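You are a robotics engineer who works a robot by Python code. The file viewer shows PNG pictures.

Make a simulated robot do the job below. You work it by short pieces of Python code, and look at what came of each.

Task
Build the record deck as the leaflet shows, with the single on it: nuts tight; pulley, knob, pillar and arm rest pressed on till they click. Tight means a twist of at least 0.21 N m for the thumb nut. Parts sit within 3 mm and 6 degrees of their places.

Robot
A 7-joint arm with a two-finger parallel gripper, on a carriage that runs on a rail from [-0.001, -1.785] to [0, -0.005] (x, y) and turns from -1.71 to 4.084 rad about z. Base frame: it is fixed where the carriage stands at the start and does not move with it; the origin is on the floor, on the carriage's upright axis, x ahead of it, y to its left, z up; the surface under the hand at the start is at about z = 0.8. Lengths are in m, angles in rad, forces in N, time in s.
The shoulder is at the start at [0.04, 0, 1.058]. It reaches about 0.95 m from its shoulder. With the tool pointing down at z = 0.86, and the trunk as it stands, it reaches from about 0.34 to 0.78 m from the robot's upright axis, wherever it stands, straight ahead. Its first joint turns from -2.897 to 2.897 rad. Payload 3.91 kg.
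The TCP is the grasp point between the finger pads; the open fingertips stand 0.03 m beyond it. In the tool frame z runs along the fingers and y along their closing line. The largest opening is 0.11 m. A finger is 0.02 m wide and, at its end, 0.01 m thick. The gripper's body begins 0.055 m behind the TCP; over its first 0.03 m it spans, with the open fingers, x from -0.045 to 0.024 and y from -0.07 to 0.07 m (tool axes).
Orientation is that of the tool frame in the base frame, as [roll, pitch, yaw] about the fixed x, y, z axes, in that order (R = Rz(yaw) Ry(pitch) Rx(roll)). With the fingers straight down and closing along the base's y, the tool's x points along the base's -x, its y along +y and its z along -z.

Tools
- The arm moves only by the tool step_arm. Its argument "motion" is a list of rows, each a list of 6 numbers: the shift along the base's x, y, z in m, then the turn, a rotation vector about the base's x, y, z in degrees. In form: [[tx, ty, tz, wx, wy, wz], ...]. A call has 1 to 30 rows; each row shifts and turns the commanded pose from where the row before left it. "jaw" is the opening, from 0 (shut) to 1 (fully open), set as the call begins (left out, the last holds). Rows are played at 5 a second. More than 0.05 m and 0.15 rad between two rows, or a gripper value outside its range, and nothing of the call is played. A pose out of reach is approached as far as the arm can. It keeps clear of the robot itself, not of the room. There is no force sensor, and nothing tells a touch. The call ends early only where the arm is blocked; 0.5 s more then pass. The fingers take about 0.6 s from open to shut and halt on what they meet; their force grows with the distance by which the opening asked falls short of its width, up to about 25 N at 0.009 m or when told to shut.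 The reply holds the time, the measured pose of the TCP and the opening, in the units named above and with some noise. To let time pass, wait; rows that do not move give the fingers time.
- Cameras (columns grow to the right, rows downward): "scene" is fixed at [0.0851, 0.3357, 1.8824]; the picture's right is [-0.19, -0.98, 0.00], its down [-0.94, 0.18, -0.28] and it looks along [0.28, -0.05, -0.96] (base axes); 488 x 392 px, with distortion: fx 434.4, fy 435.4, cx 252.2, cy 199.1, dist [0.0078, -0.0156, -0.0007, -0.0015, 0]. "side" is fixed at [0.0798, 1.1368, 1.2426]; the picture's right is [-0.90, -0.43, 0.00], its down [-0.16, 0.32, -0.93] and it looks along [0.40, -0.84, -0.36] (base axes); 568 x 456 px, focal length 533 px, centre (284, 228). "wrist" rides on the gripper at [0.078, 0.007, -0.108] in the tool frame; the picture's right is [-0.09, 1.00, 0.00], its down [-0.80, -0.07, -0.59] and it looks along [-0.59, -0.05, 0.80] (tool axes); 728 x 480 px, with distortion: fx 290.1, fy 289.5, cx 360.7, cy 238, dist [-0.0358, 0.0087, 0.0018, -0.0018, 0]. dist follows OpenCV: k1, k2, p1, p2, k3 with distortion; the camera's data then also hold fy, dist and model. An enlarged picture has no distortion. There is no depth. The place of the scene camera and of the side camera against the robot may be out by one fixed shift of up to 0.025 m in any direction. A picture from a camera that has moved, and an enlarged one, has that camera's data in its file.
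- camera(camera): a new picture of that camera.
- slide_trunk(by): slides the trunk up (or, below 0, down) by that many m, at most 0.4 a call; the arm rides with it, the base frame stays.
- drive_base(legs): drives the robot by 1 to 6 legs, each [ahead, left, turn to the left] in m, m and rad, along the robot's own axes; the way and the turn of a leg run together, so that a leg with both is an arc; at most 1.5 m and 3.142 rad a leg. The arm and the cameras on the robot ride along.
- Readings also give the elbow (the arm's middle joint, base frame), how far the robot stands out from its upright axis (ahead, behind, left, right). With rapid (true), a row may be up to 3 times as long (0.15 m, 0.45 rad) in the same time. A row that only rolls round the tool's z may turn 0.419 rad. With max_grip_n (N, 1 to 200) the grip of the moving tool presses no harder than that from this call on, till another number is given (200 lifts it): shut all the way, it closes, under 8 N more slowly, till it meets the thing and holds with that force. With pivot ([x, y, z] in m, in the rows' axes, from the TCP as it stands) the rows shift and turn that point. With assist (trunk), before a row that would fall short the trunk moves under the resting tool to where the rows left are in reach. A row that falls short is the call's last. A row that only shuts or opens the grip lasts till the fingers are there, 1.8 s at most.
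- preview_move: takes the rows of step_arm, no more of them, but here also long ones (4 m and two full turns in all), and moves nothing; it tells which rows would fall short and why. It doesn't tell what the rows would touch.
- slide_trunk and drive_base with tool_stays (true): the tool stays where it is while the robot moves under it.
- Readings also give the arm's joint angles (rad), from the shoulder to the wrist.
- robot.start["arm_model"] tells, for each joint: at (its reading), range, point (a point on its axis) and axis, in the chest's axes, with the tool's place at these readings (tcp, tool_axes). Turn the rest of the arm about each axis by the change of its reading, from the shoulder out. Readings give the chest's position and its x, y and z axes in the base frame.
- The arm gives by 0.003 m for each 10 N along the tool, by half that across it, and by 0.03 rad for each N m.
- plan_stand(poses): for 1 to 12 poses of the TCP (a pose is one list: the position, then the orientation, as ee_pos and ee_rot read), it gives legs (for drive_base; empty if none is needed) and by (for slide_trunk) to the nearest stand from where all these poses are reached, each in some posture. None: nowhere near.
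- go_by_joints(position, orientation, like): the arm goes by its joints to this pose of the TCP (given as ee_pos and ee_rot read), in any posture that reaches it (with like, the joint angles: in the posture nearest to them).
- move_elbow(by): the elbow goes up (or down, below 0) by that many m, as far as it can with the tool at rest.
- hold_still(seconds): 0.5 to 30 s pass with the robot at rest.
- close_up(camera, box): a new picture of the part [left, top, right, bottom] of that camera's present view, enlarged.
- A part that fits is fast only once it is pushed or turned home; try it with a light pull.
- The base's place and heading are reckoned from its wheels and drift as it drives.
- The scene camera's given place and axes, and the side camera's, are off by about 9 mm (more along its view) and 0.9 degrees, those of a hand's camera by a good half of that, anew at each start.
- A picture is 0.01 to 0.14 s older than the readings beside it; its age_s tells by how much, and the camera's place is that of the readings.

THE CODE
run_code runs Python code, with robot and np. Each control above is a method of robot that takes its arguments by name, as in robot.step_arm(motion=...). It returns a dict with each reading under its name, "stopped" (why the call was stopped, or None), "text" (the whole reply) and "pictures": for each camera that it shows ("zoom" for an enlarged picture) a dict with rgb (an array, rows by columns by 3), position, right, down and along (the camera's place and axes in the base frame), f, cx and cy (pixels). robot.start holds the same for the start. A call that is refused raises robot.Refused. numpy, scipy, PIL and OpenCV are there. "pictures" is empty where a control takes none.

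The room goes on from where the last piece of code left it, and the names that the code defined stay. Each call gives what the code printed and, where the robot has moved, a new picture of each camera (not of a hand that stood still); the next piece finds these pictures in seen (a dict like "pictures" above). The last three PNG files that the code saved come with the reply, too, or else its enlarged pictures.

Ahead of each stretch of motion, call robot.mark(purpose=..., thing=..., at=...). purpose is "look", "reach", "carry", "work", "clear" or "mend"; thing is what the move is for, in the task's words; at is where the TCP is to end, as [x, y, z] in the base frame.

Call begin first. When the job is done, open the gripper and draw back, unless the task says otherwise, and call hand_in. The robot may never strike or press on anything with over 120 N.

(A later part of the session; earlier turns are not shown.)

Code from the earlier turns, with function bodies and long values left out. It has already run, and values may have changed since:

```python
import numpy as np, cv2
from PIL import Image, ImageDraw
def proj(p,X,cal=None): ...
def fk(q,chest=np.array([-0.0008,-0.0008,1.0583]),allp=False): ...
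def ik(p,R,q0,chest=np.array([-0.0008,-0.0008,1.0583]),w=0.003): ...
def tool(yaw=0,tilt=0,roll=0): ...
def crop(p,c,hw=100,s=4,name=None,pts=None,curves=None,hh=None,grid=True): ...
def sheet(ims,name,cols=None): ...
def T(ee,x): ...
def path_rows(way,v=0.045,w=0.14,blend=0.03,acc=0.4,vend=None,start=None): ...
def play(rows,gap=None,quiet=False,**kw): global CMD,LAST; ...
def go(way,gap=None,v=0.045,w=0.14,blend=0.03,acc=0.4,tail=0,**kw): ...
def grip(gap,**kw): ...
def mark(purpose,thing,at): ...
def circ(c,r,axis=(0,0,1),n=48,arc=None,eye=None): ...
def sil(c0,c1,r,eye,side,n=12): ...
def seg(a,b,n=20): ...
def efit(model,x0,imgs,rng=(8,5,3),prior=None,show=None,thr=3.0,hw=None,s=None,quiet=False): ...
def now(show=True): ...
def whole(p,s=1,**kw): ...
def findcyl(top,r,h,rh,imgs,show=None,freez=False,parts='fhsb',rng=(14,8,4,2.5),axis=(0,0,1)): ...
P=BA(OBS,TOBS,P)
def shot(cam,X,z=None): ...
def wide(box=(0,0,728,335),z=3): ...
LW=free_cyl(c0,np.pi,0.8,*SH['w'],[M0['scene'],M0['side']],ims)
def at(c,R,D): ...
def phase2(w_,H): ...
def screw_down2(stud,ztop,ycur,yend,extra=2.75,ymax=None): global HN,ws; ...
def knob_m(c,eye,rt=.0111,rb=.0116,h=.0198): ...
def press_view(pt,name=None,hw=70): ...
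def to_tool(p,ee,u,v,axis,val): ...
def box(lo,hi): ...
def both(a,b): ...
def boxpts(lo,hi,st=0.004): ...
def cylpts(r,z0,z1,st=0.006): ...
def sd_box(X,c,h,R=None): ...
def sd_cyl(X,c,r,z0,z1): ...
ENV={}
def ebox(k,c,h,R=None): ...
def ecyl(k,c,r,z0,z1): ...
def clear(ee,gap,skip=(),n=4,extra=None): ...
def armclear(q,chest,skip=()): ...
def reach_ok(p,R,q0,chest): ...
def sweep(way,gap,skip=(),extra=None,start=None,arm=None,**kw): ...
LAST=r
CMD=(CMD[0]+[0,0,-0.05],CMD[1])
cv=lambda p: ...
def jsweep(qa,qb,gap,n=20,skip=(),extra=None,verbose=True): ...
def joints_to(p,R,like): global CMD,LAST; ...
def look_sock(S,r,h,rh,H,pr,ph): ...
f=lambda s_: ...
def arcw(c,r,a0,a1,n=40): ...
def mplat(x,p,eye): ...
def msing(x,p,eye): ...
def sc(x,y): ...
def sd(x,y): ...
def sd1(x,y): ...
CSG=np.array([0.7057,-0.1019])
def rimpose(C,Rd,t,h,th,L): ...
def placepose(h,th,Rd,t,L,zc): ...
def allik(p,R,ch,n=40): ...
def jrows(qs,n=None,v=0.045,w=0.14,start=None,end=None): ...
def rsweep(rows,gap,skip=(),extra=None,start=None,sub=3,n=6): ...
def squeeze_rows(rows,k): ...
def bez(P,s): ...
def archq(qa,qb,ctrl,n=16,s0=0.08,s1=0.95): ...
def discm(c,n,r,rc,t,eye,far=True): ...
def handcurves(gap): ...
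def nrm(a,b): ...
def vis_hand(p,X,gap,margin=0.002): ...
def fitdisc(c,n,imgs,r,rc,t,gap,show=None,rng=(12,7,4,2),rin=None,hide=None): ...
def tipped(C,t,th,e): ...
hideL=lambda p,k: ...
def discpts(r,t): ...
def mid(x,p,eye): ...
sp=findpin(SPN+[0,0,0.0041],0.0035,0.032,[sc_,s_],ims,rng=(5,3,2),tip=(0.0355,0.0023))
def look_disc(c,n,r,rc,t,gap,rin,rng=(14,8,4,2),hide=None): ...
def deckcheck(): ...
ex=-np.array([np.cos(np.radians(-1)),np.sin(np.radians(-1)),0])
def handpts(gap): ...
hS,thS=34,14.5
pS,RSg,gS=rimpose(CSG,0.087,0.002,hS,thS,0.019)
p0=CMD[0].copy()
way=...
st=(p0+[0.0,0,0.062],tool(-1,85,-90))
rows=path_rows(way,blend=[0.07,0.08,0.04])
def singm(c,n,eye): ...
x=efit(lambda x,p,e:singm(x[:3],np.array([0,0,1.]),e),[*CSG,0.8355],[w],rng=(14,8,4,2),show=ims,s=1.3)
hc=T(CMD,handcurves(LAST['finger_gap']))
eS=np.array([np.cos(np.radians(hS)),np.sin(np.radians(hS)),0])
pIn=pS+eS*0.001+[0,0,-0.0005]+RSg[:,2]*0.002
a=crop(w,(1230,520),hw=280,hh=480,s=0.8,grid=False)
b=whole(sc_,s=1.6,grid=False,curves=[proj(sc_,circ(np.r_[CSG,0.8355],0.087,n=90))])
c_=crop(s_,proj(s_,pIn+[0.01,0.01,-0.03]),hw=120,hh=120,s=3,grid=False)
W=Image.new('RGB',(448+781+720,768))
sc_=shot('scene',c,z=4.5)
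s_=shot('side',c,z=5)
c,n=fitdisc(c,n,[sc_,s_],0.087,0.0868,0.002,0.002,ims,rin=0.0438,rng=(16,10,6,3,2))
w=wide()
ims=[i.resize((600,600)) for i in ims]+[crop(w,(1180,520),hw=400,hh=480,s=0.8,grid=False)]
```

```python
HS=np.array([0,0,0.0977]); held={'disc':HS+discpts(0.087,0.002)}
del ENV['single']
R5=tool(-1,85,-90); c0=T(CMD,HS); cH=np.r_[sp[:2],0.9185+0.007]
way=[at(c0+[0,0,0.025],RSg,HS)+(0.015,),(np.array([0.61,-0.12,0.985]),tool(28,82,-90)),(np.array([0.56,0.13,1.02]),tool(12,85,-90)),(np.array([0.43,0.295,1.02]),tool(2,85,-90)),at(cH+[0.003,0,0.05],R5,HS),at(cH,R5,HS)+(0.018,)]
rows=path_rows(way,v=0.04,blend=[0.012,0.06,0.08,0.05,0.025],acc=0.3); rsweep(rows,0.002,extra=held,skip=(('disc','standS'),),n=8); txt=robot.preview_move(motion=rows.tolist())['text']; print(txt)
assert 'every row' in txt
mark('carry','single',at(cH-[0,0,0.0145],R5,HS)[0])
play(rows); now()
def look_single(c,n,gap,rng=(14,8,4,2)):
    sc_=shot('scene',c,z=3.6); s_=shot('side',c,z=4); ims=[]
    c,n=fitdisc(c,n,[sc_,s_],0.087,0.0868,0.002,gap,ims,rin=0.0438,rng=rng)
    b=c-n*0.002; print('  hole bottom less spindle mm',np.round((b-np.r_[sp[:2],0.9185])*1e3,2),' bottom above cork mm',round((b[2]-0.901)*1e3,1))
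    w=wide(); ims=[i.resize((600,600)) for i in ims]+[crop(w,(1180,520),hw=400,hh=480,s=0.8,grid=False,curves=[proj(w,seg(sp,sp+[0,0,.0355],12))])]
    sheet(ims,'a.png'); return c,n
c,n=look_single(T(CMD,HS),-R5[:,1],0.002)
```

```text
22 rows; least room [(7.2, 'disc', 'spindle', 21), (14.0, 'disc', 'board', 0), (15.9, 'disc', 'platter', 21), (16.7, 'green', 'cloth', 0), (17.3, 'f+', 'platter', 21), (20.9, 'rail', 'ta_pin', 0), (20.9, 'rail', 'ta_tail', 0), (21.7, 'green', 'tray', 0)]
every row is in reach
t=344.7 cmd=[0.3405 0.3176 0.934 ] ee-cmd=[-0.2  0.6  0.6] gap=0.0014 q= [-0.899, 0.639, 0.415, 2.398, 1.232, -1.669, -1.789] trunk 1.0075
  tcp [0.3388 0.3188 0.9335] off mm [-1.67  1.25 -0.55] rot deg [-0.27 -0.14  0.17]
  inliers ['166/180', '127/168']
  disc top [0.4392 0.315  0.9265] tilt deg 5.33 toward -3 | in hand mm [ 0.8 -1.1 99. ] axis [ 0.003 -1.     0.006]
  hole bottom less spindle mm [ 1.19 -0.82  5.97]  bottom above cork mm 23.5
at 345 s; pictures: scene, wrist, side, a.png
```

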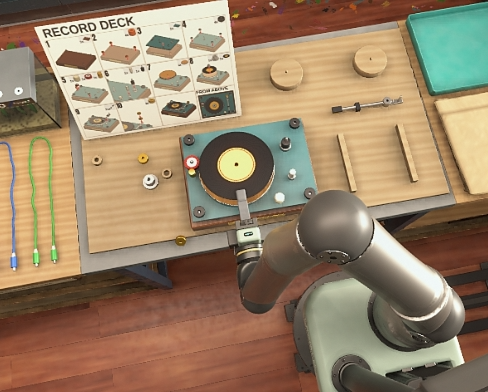

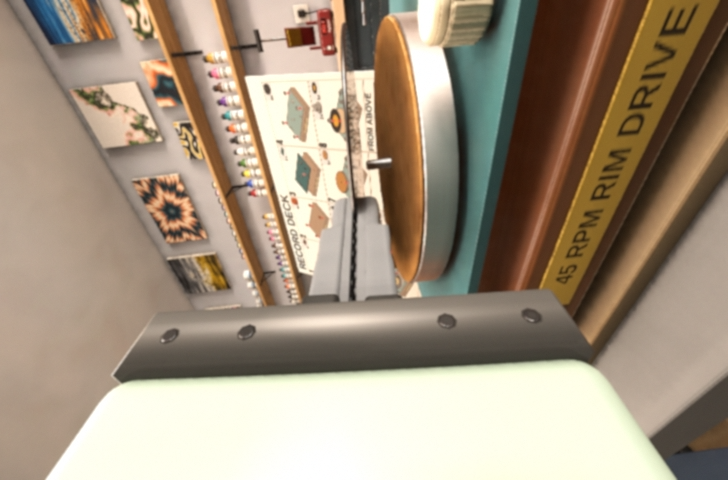

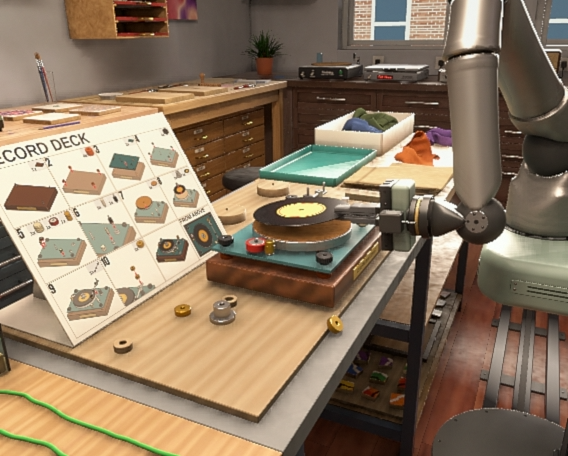

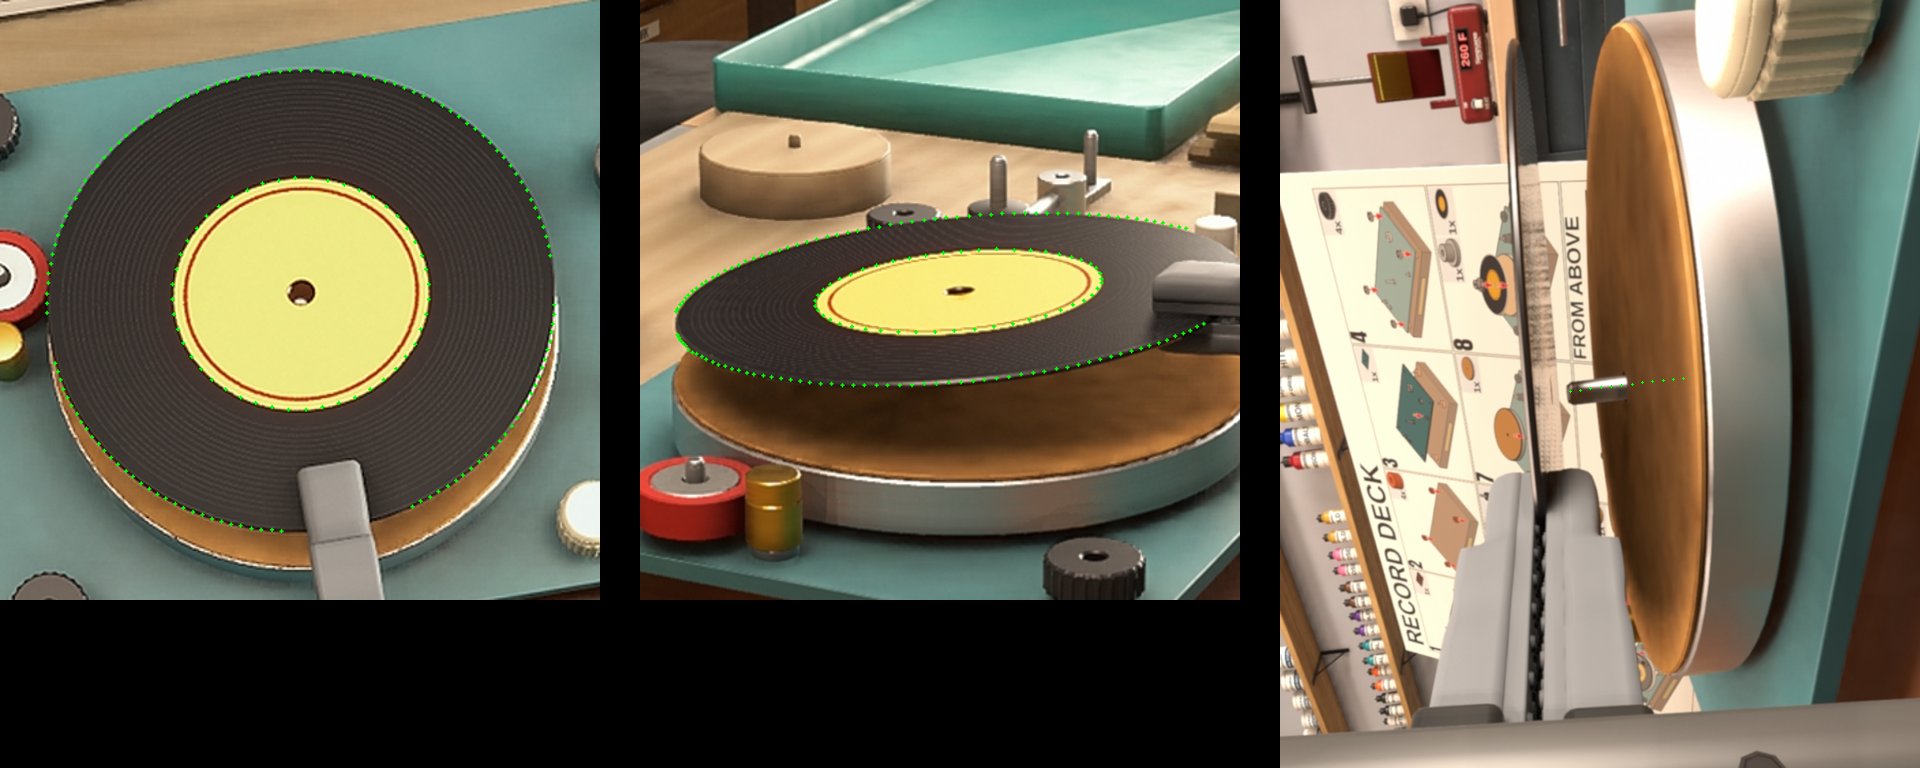

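```python
p0=CMD[0]+[-0.001,0.0009,0]
go([(p0-[0,0,0.003],R5,0.003),(p0-[0,0,0.0148],R5,0.004)],blend=0.001); now()
c,n=look_single(c+[-0.001,0.001,-0.014],n,0.002)
```

```text
t=346.2 cmd=[0.3395 0.3185 0.9192] ee-cmd=[-0.3 -0.6 -0.5] gap=0.0014 q= [-0.892, 0.689, 0.424, 2.391, 1.222, -1.696, -1.763] trunk 1.0073
  tcp [0.3388 0.3188 0.9192] off mm [-0.67  0.33  0.  ] rot deg [-0.33  0.05  0.32]
  inliers ['154/180', '150/172']
  disc top [0.4378 0.3157 0.9117] tilt deg 5.43 toward 0 | in hand mm [ 1.1 -1.1 98.7] axis [-0.001 -1.     0.007]
  hole bottom less spindle mm [-0.15 -0.19 -8.79]  bottom above cork mm 8.7
at 346 s; pictures: scene, wrist, side, a.png
```

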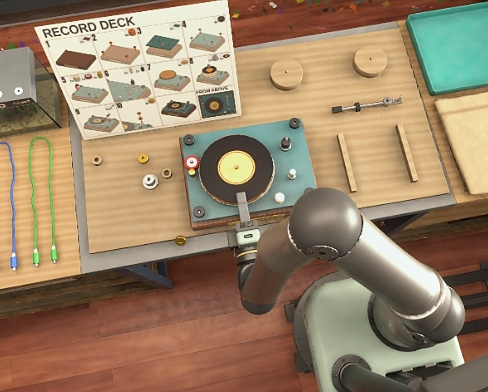

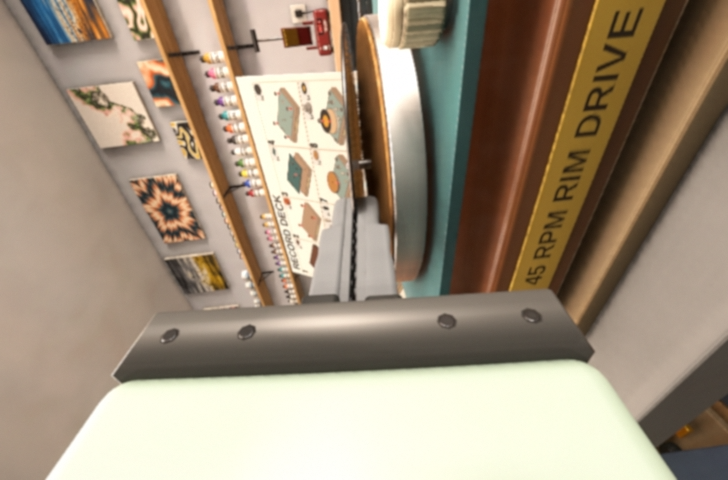

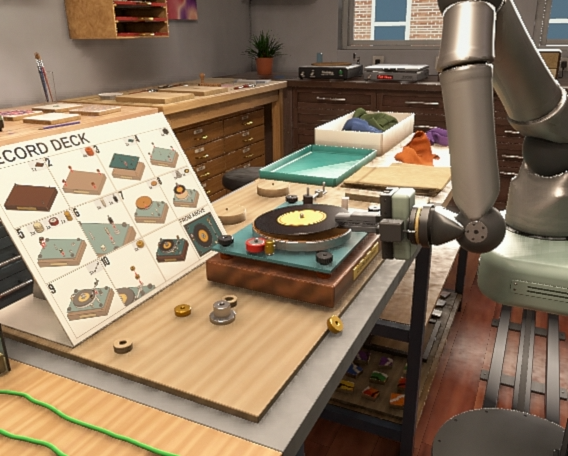

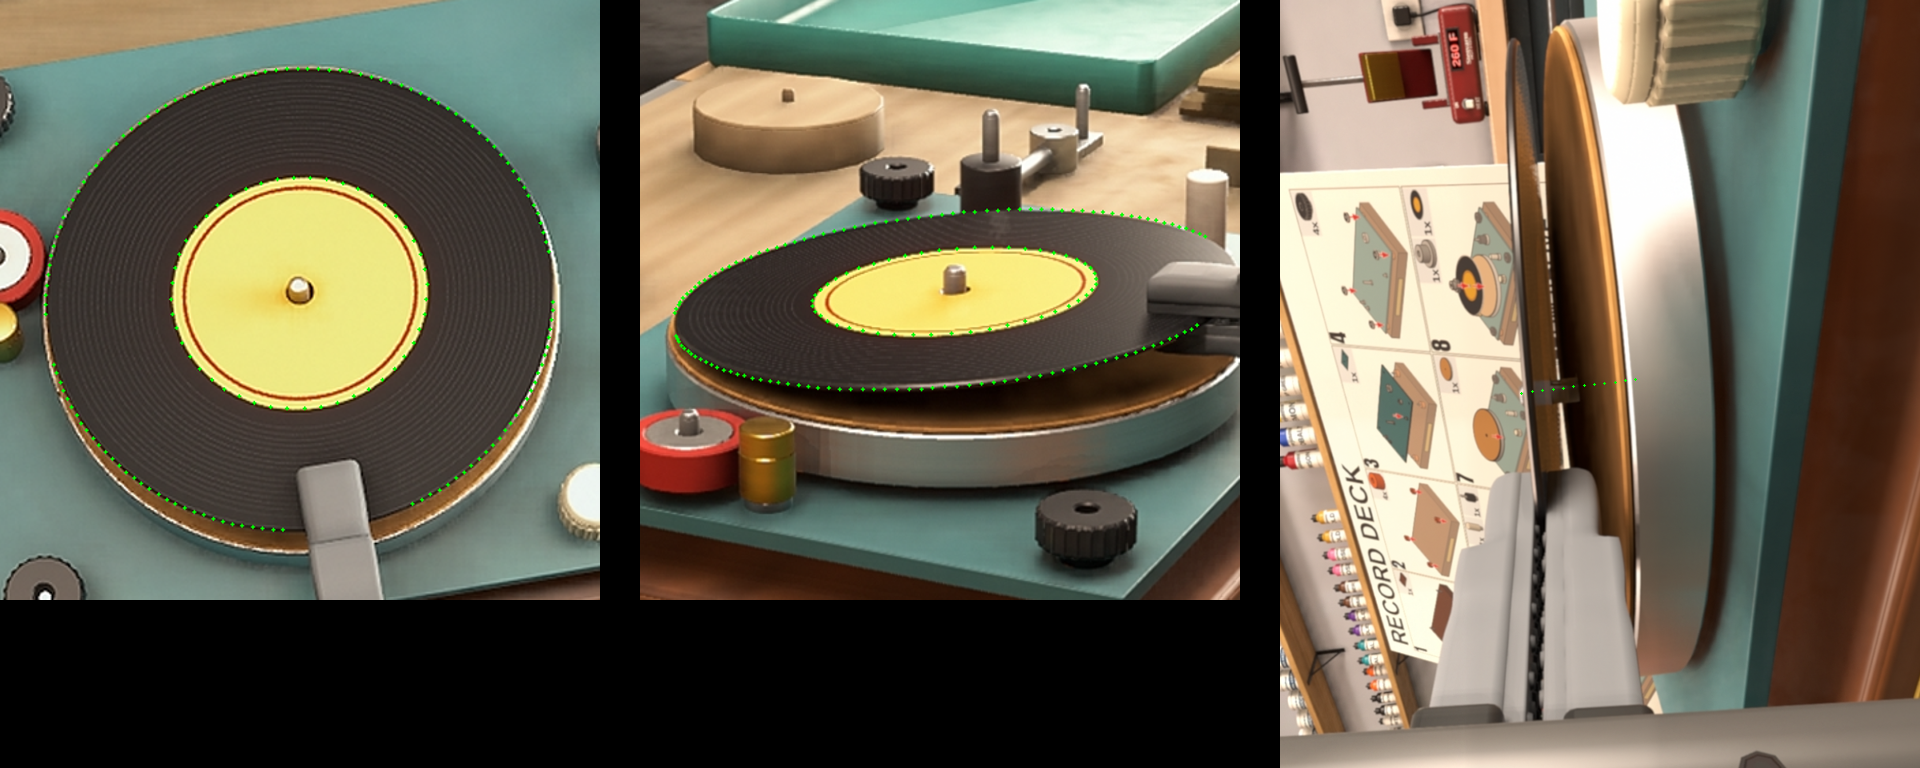

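```python
p0=CMD[0].copy(); mark('clear','single',p0+ex*0.034)
grip(0.0062); now()
go([(p0+ex*0.017+[0,0,-0.0008],R5,0.005),(p0+ex*0.034+[0,0,-0.0008],R5,0.007)],blend=0.002); now()
c,n=look_single(np.r_[sp[:2],0.903],nrm(0,0),0.0062); deckcheck();
```

```text
t=346.8 cmd=[0.3395 0.3185 0.9192] ee-cmd=[-0.3 -0.5 -1. ] gap=0.0059 q= [-0.892, 0.691, 0.422, 2.389, 1.222, -1.698, -1.763] trunk 1.0073
  tcp [0.3388 0.3189 0.9187] off mm [-0.66  0.4  -0.49] rot deg [-0.33  0.05  0.31]
t=348.4 cmd=[0.3055 0.3191 0.9184] ee-cmd=[-0.3  0.   0.7] gap=0.0058 q= [-0.953, 0.698, 0.464, 2.412, 1.312, -1.745, -1.728] trunk 1.0073
  tcp [0.3037 0.3197 0.9192] off mm [-1.82  0.61  0.82] rot deg [-0.25 -0.    0.36]
  inliers ['187/192', '184/192']
  disc top [0.4368 0.316  0.9033] tilt deg 0.05 toward -99 | in hand mm [  0.8   3.6 132.2] axis [ 0.001 -0.996 -0.087]
  hole bottom less spindle mm [ -0.96   0.09 -17.2 ]  bottom above cork mm 0.3
  inliers ['70/90', '44/60']
  deck moved mm [0.33 0.79] deg 0.2
at 348 s; pictures: scene, wrist, side, a.png
```

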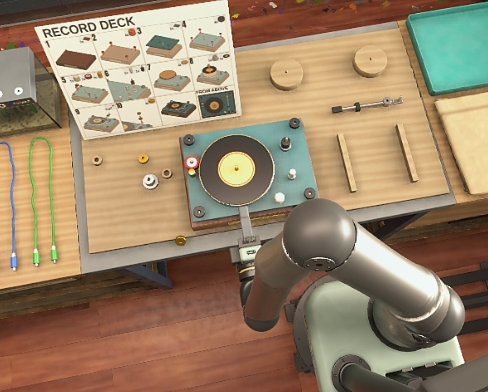

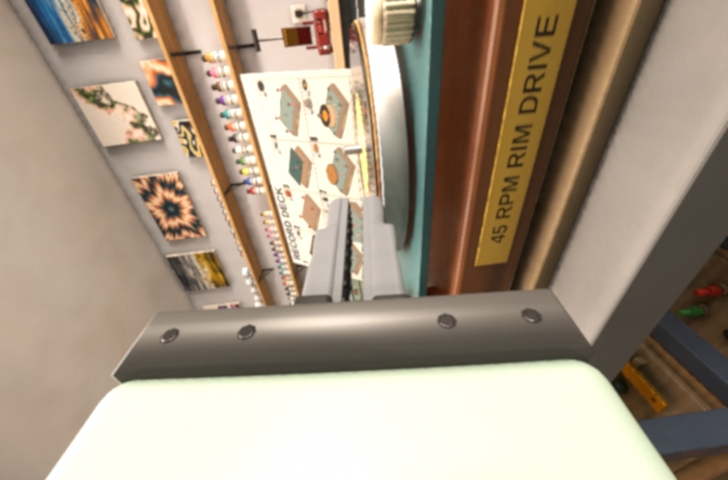

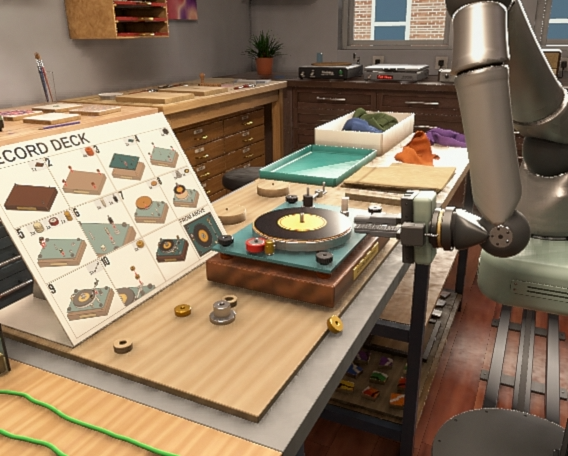

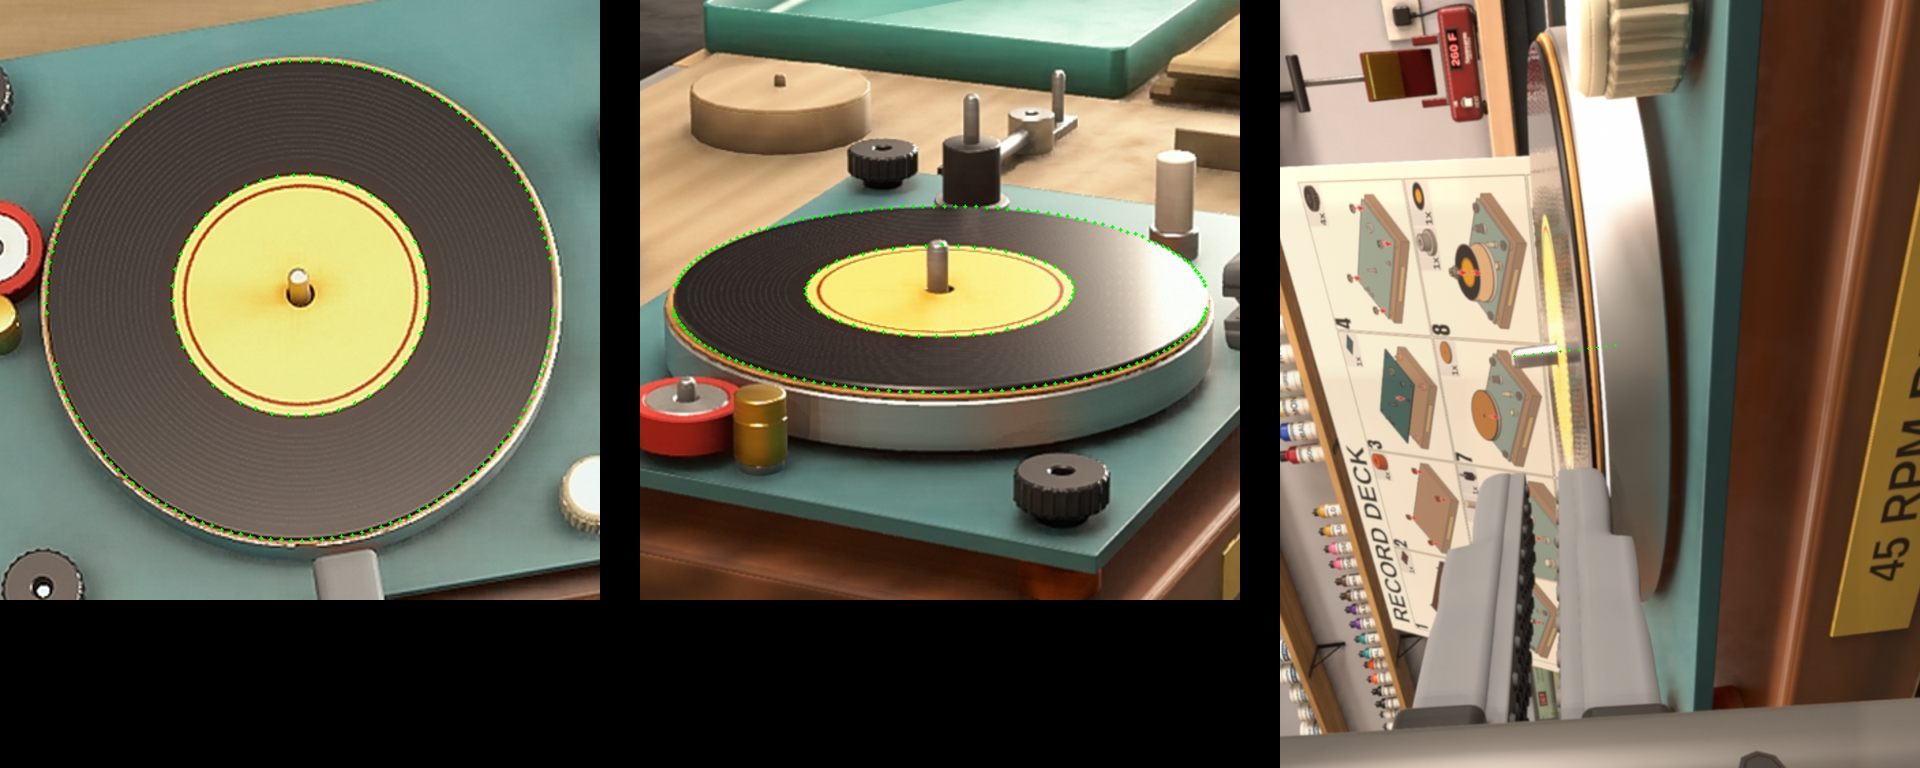

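```python
ecyl('single',sp,0.087,0.901,0.9033)
print(P['puck'], LW)
ims=[]
sc_=shot('scene',P['puck']); s_=shot('side',P['puck'])
def mpuck(x,p,eye):
    c=x[:3]; r,rf,hf=x[3:6]; f=np.r_[c[:2],0.811+hf]; b=np.r_[c[:2],0.8113]
    out=[circ(c,0.004,n=20),circ(b,rf,arc=(-80,80),eye=eye,n=30),circ(c-[0,0,.0005],r,arc=(100,260),eye=eye,n=24)]
    if p['cam']=='side': out+=[sil(c-[0,0,.002],f+[0,0,.002],r,eye,s,10) for s in (1,-1)]+[sil(f-[0,0,.001],b,rf,eye,s,6) for s in (1,-1)]+[circ(f,r,arc=(-70,70),eye=eye,n=16)]
    return out
xpk=efit(mpuck,[*P['puck'][:2],0.837,0.0128,0.0195,0.008],[sc_,s_],rng=(6,4,2),show=ims); print(xpk)
w1g=np.array([0.5415,0.546,0.821]); sc_=shot('scene',w1g); s_=shot('side',w1g)
xw1=findcyl(w1g,0.0128,0.010,0.0034,[sc_,s_],ims,parts='fhb',rng=(6,4,2))
sheet(ims,'a.png')
```

```text
[0.4753 0.5351 0.8375] [0.312  0.4815 0.8126 3.1302 0.7194]
  inliers ['55/74', '76/122']
[0.4751 0.5347 0.8371 0.013  0.0196 0.008 ]
  inliers ['38/72', '59/72']
  found [0.5415 0.5453 0.821 ] shift mm [ 0.   -0.67  0.  ]
at 348 s; pictures: a.png
```

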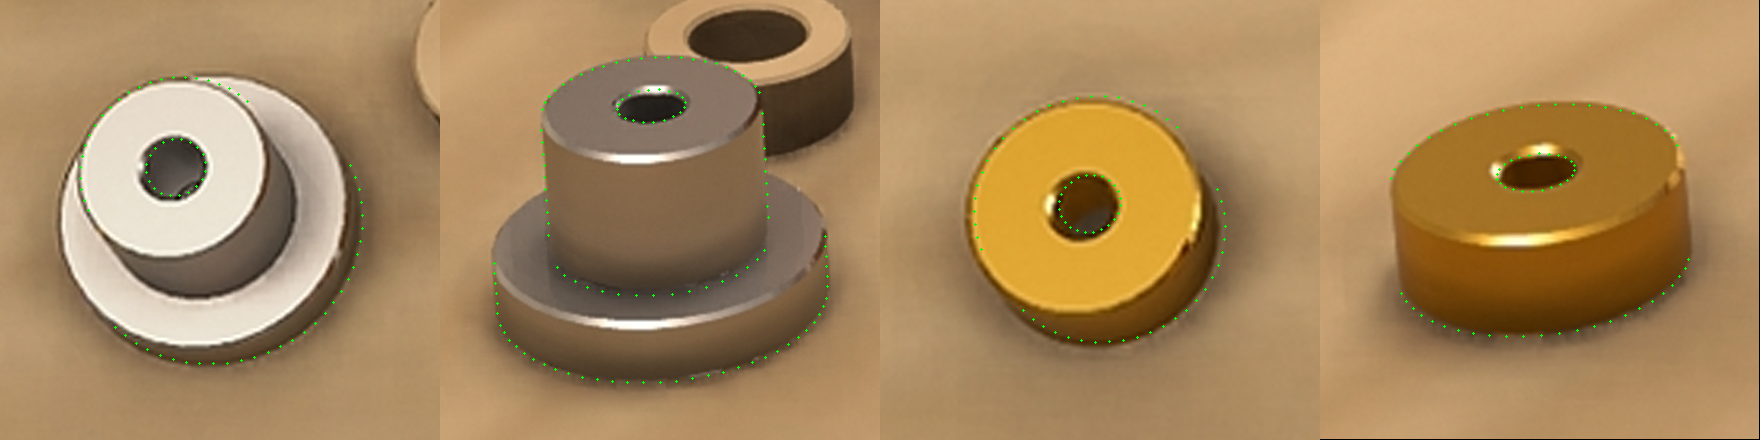

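```python
q=np.array(LAST['joint angles']); ch=np.array([0,0,1.0075])
Rk=tool(48,0,0); pk=np.array([0.4751,0.5351,0.8235+0.03]); preK=pk+[0,0,0.03]
qb,e1,e2=ik(preK,Rk,np.array([-0.72,0.95,0,1.2,0,0.95,0]),ch); print(qb,e1,e2,clear((pk,Rk),0.04,n=5))
pa,pb=fk(q,ch)[0],fk(qb,ch)[0]
qs0=archq(q,qb,[pa,pa+[-0.005,0.015,0.09],np.array([0.37,0.47,1.04]),pb+[-0.01,-0.005,0.09],pb],s0=0.04,s1=0.88)
rowsA,qs=jrows(qs0,end=(preK,Rk))
for x in qs[::2]: print(np.round(x,2),np.round(fk(x,ch)[0],3),np.round(fk(x,ch)[1][:,2],2),armclear(x,ch)[0])
rsweep(rowsA,lambda k:min(0.04,0.02+0.03*k),n=9)
more=path_rows([(pk+[0,0,0.13],Rk),(np.r_[sp[:2],0.98],tool(30,0,0)),(np.array([0.578,-0.06,0.9]),tool(-90,0,0))],start=(preK,Rk))
print(robot.preview_move(motion=np.vstack([rowsA,squeeze_rows(more,5)]).tolist())['text'])
```

```text
[-0.8776  0.9982  0.0233  0.9379 -0.0209  1.2057  0.06  ] 2.8515635833480262e-05 8.964596110936955e-05 [(4.0, 'f-', 'nest2'), (4.5, 'f+', 'puckfoot'), (4.5, 'f-', 'puckfoot'), (6.9, 'f-', 'puck'), (7.1, 'f+', 'puck')]
[-0.95  0.7   0.46  2.41  1.31 -1.74 -1.73] [0.305 0.319 0.919] [ 1.   -0.01 -0.09] (183.9, 'table')
[-0.96  0.58  0.45  2.44  1.27 -1.66 -1.67] [0.306 0.33  0.948] [ 0.99  0.05 -0.1 ] (202.9, 'table')
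[-0.95  0.43  0.42  2.47  1.17 -1.42 -1.53] [0.313 0.347 0.969] [ 0.96  0.19 -0.19] (212.3, 'plate')
[-0.91  0.31  0.38  2.46  1.05 -1.16 -1.37] [0.324 0.367 0.984] [ 0.9   0.32 -0.28] (212.7, 'platter')
[-0.85  0.23  0.33  2.42  0.91 -0.86 -1.19] [0.338 0.39  0.994] [ 0.81  0.44 -0.39] (206.9, 'platter')
[-0.78  0.2   0.28  2.32  0.76 -0.53 -0.99] [0.355 0.415 0.999] [ 0.67  0.54 -0.51] (200.5, 'single')
[-0.73  0.24  0.23  2.17  0.6  -0.16 -0.77] [0.375 0.441 0.999] [ 0.49  0.59 -0.64] (199.0, 'single')
[-0.72  0.34  0.17  1.93  0.42  0.22 -0.54] [0.397 0.467 0.992] [ 0.29  0.56 -0.78] (208.3, 'single')
[-0.77  0.51  0.11  1.62  0.24  0.62 -0.29] [0.422 0.493 0.977] [ 0.11  0.42 -0.9 ] (218.6, 'single')
[-0.84  0.73  0.06  1.27  0.08  0.99 -0.07] [0.447 0.515 0.951] [ 0.02  0.19 -0.98] (213.6, 'pulley')
[-0.88  0.93  0.02  0.99 -0.02  1.2   0.06] [0.469 0.531 0.912] [ 0.01  0.01 -1.  ] (191.1, 'pulley')
[-0.88  1.    0.02  0.94 -0.02  1.21  0.06] [0.475 0.535 0.883] [ 0.  0. -1.] (166.3, 'pulley')
22 rows; least room [(14.3, 'f+', 'platter', 0), (16.8, 'f+', 'single', 0), (17.4, 'f-', 'puck', 21), (17.5, 'f+', 'puck', 21), (20.8, 'f+', 'plate', 0), (30.1, 'f-', 'single', 0), (31.0, 'f-', 'platter', 0), (31.2, 'f-', 'nest2', 21), (34.5, 'f+', 'puckfoot', 21)]
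every row is in reach
at 348 s; pictures: scene, wrist, side
```

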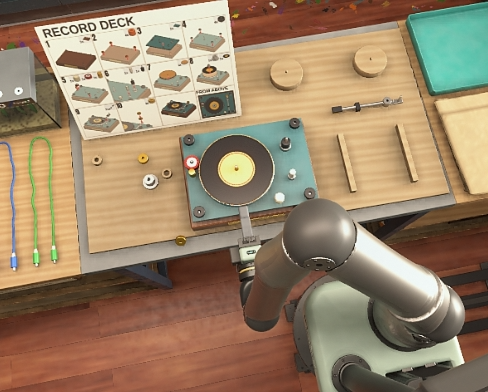

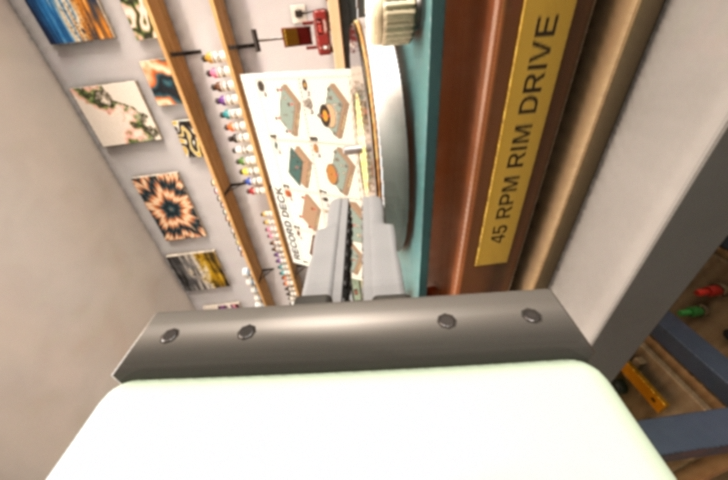

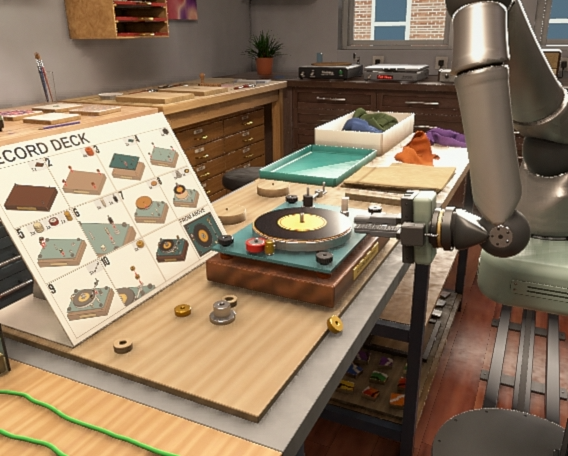

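```python
mark('reach','puck',pk)
play(rowsA,gap=0.04); now()
w=shot('wrist',xpk[:3]-[0,0,.01],z=3); ims=[]
def mpk(c,eye,parts='hbfs'):
    b=c-[0,0,0.0258]; f=c-[0,0,0.018]
    out=[circ(c,0.0042,n=20),circ(b,0.0196,arc=(-80,80),eye=eye,n=30),circ(c-[0,0,.0005],0.013,arc=(100,260),eye=eye,n=24)]
    if 's' in parts: out+=[sil(c-[0,0,.002],f+[0,0,.002],0.013,eye,s,10) for s in (1,-1)]
    return out
x=efit(lambda x,p,e:mpk(x,e),xpk[:3],[w],rng=(14,8,4,2),show=ims,prior=[.003,.003,.0005]); print(x,np.round((x-xpk[:3])*1e3,2))
sheet(ims,'a.png')
```

```text
t=353.8 cmd=[0.4751 0.5351 0.8835] ee-cmd=[ 0.  -0.9 -0.7] gap=0.0397 q= [-1.148, 1.066, -0.613, 0.946, 0.553, 1.264, -0.201] trunk 1.0091
  tcp [0.476  0.5357 0.8836] off mm [0.86 0.6  0.15] rot deg [-0.03 -0.18  0.18]
  inliers ['70/94']
[0.4743 0.5369 0.8359] [-0.82  2.19 -1.13]
at 354 s; pictures: scene, wrist, side, a.png
```

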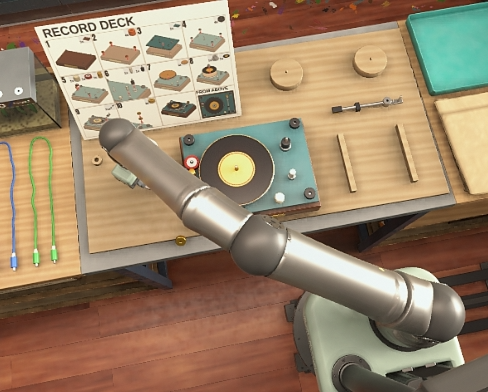

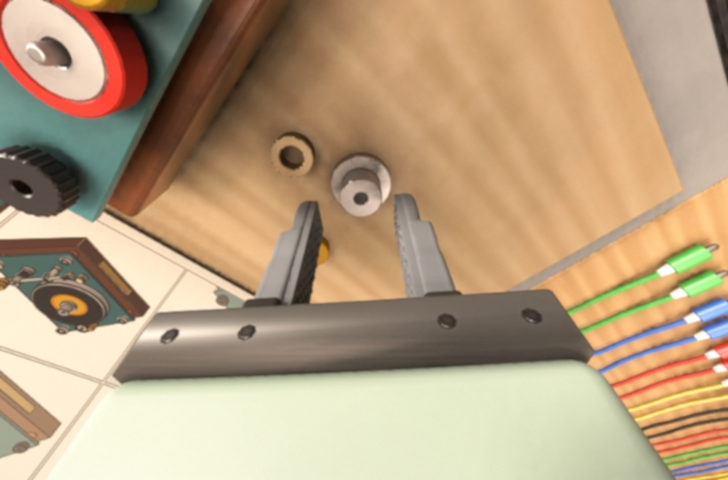

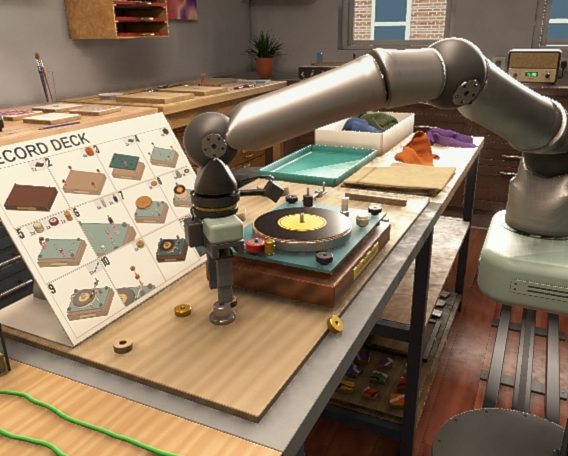

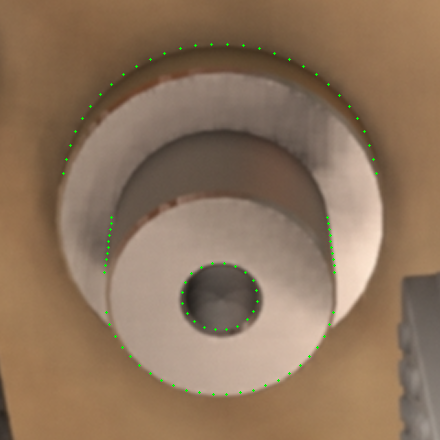

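```python
pk=np.array([0.4741,0.5365,0.8530])
go([(pk,Rk,0.012)]); grip(0); now()
w=shot('wrist',xpk[:3]-[0,0,.01],z=3); ims=[]
x=efit(lambda x,p,e:mpk(x,e,'hbf'),np.r_[pk[:2],0.837],[w],rng=(10,6,3,2),show=ims,prior=[.003,.003,.0004]); HK=(x-CMD[0])@CMD[1]; print(x,'in hand',np.round(HK*1e3,2))
s_=shot('side',xpk[:3]); x2=efit(lambda x,p,e:mpk(np.r_[x,0.837],e,'hbf')[1:2],xpk[:2],[s_],rng=(5,3,2),show=ims); print(x2)
sheet(ims,'a.png')
```

```text
t=354.9 cmd=[0.4741 0.5365 0.853 ] ee-cmd=[ 0.1 -0.6 -0.2] gap=0.0397 q= [-1.147, 1.1, -0.593, 0.965, 0.559, 1.211, -0.202] trunk 1.0091
t=355.4 cmd=[0.4741 0.5365 0.853 ] ee-cmd=[ 0.  -0.5 -0.2] gap=0.0251 q= [-1.148, 1.1, -0.593, 0.965, 0.559, 1.211, -0.202] trunk 1.009
  tcp [0.4741 0.5362 0.8544] off mm [-0.01 -0.31  1.36] rot deg [ 0.08 -0.29  0.17]
  inliers ['55/74']
[0.4746 0.5367 0.8358] in hand [-0.47 -0.2  17.19]
  inliers ['18/30']
[0.4761 0.5337]
at 355 s; pictures: scene, wrist, side, a.png
```

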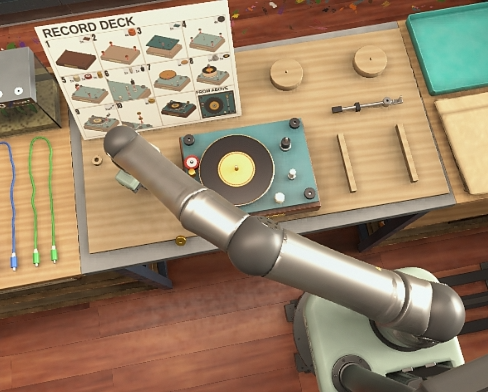

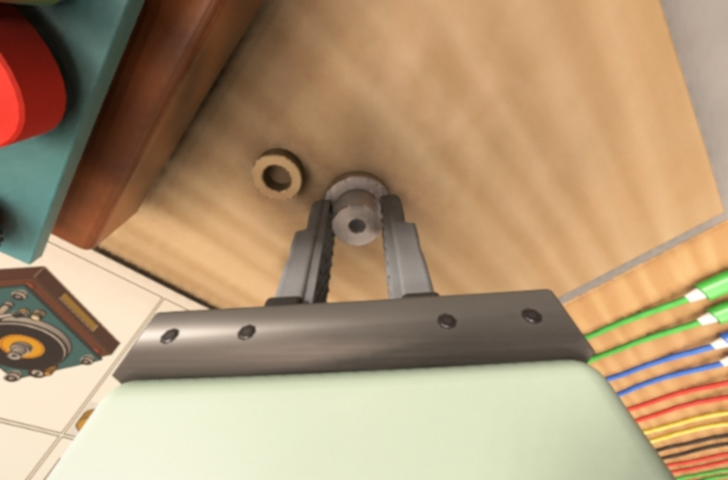

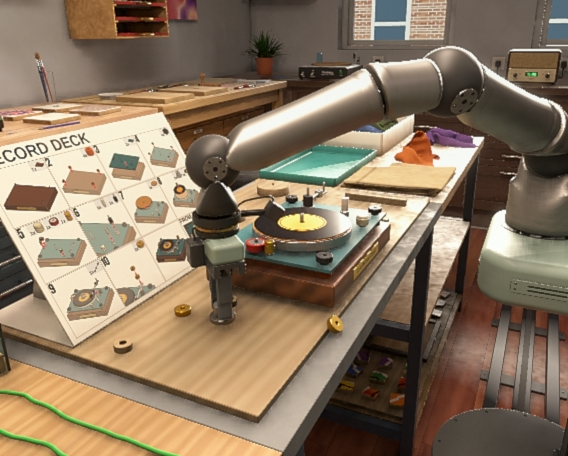

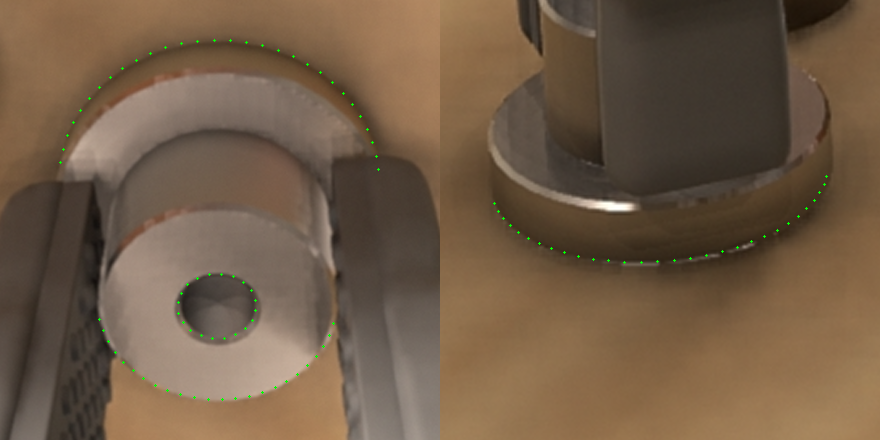

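```python
HK=np.array([-0.0003,-0.0001,0.0168]); Rk2=tool(15,0,0)
del ENV['puck'],ENV['puckfoot']
held={'part':HK+np.vstack([cylpts(0.013,0,0.018),cylpts(0.0196,0.018,0.026)])}
hov=at(np.r_[sp[:2],0.9185+0.005+0.026],Rk2,HK)[0]; p0=CMD[0].copy()
way=[(np.r_[p0[:2]+[-0.003,-0.01],0.975],tool(44,0,0)),(np.r_[hov[:2]+[0.002,0.01],0.992],tool(17,0,0)),(hov,Rk2,0.02)]
rows=path_rows(way,blend=[0.05,0.02]); rsweep(rows,0.025,extra=held,skip=(('part','board'),),n=7); txt=robot.preview_move(motion=rows.tolist())['text']; print(txt); assert 'every row' in txt
mark('carry','puck',hov-[0,0,0.02])
play(rows); now()
w=shot('wrist',sp+[0,0,0.025],z=1.8); s_=shot('side',sp+[0,0,.04]); ims=[]
CS_=np.array([0.4368,0.316,0.9033])
x=efit(lambda x,p,e:[circ(np.r_[x,0.9033],0.0438,arc=(-105,105),eye=e,n=60)],CS_[:2],[w],rng=(10,6,3,2),show=ims); print('label in wrist less true mm',np.round((x-CS_[:2])*1e3,2))
ck=T(CMD,HK)
x1=efit(lambda x,p,e:mpk(x,e,'hbf'),ck,[w],rng=(5,3,2),show=ims,prior=[.003,.003,.0002]); print('puck in wrist shift',np.round((x1-ck)*1e3,2))
print('need',np.round((x-CS_[:2]+sp[:2]-x1[:2])*1e3,2))
ims.append(crop(s_,proj(s_,sp+[0,0,.04]),hw=110,s=4,grid=False,curves=[proj(s_,seg(sp,sp+[0,0,.06])),proj(s_,circ(ck-[0,0,0.0258],0.0196))]))
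W=Image.new('RGB',(440+880,880)); W.paste(ims[0],(0,0)); W.paste(ims[1],(0,440)); W.paste(ims[2],(440,0)); W.save('a.png')
```

```text
10 rows; least room [(11.4, 'f-', 'nest2', 0), (14.5, 'part', 'nest2', 0), (14.9, 'part', 'table', 0), (15.4, 'part', 'spindle', 9), (16.3, 'f+', 'board', 0), (16.3, 'f-', 'board', 0), (19.3, 'f-', 'spindle', 9)]
every row is in reach
t=357.9 cmd=[0.4375 0.3159 0.9663] ee-cmd=[-1.3 -0.5  0.1] gap=0.0251 q= [-1.339, 0.565, -0.901, 1.754, 0.503, 1.065, 0.003] trunk 1.0073
  tcp [0.4364 0.3144 0.9674] off mm [-1.12 -1.53  1.12] rot deg [ 0.19 -0.21 -0.1 ]
  inliers ['60/60']
label in wrist less true mm [0.37 0.34]
  inliers ['57/74']
puck in wrist shift [-0.11 -0.08  0.2 ]
need [0.48 0.42]
at 358 s; pictures: scene, wrist, side, a.png
```

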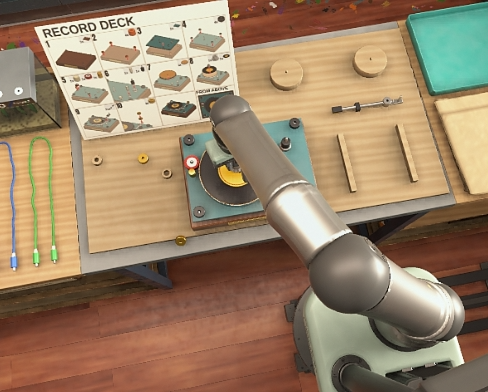

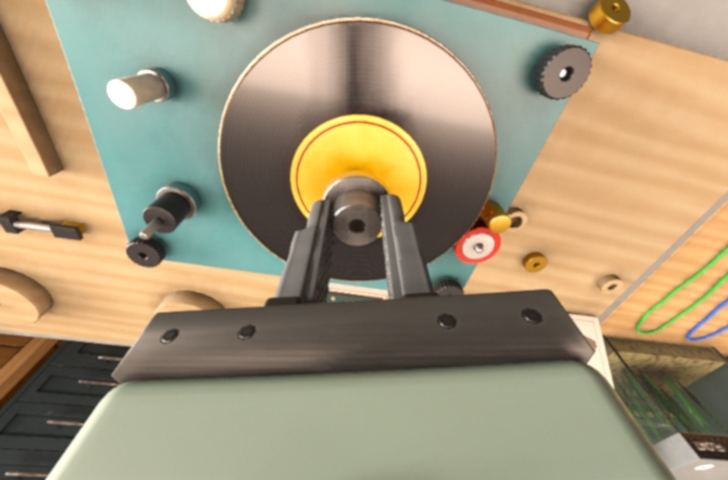

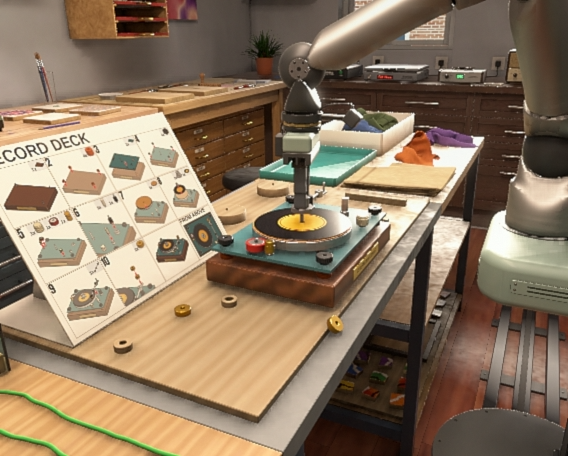

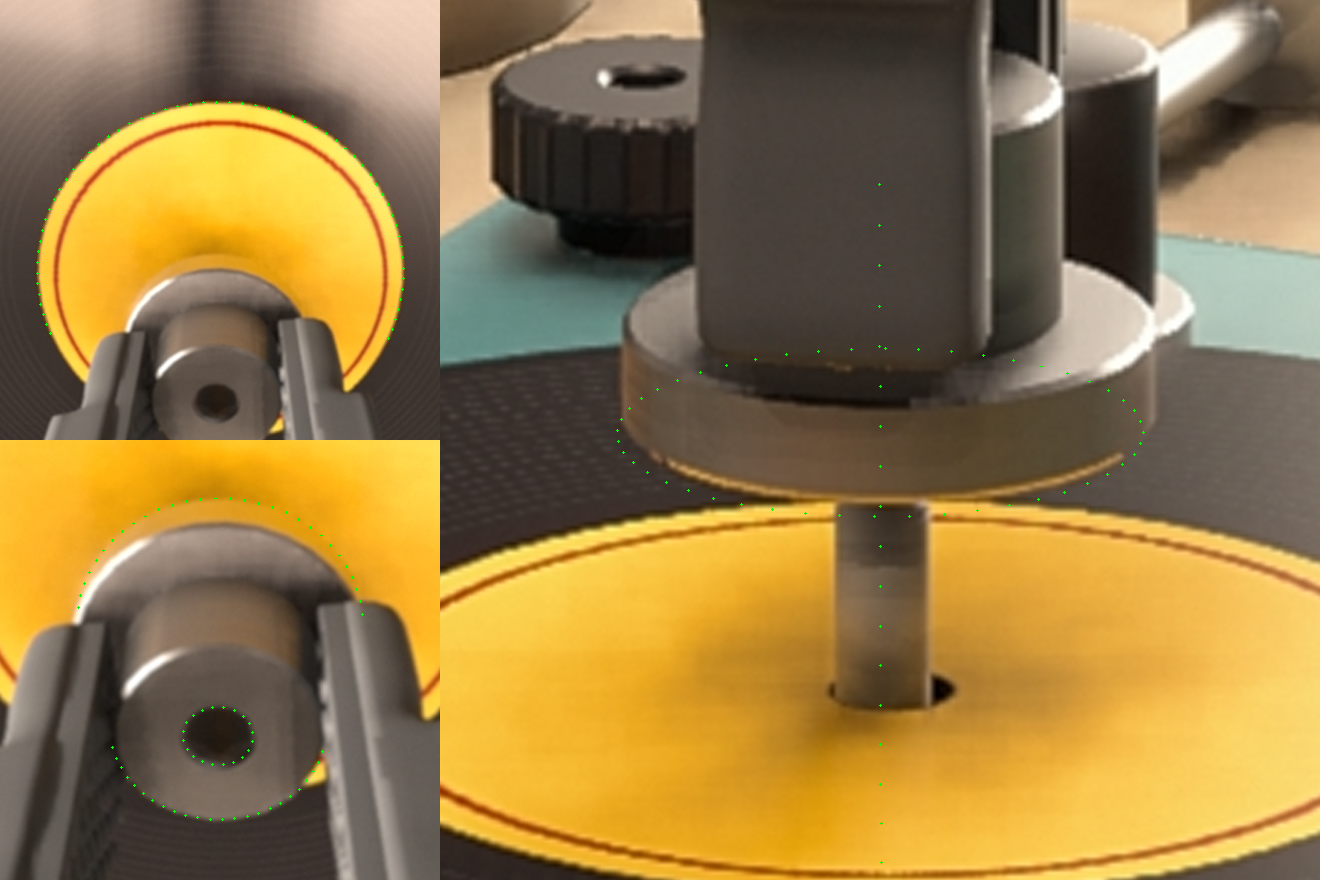

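```python
p0=CMD[0]+[0.0004,0.0004,0]
go([(p0-[0,0,0.004],Rk2,0.004),(p0-[0,0,0.0205],Rk2,0.005)],blend=0.002); now()
s_=shot('side',sp+[0,0,.03]); w=shot('wrist',sp+[0,0,0.035],z=3)
sheet([crop(s_,proj(s_,sp+[0,0,.03]),hw=110,s=4,grid=False,curves=[proj(s_,circ(np.r_[sp[:2],0.9036],0.0196))]),crop(w,proj(w,sp+[0,0,.035]),hw=220,s=2,grid=False)],'a.png')
```

```text
t=359.2 cmd=[0.4379 0.3163 0.9458] ee-cmd=[-1.2 -0.8 -0. ] gap=0.0251 q= [-1.318, 0.592, -0.873, 1.773, 0.527, 1.021, -0.014] trunk 1.0073
  tcp [0.4364 0.3171 0.9469] off mm [-1.51  0.82  1.07] rot deg [ 0.17 -0.17 -0.03]
at 359 s; pictures: scene, wrist, side, a.png
```

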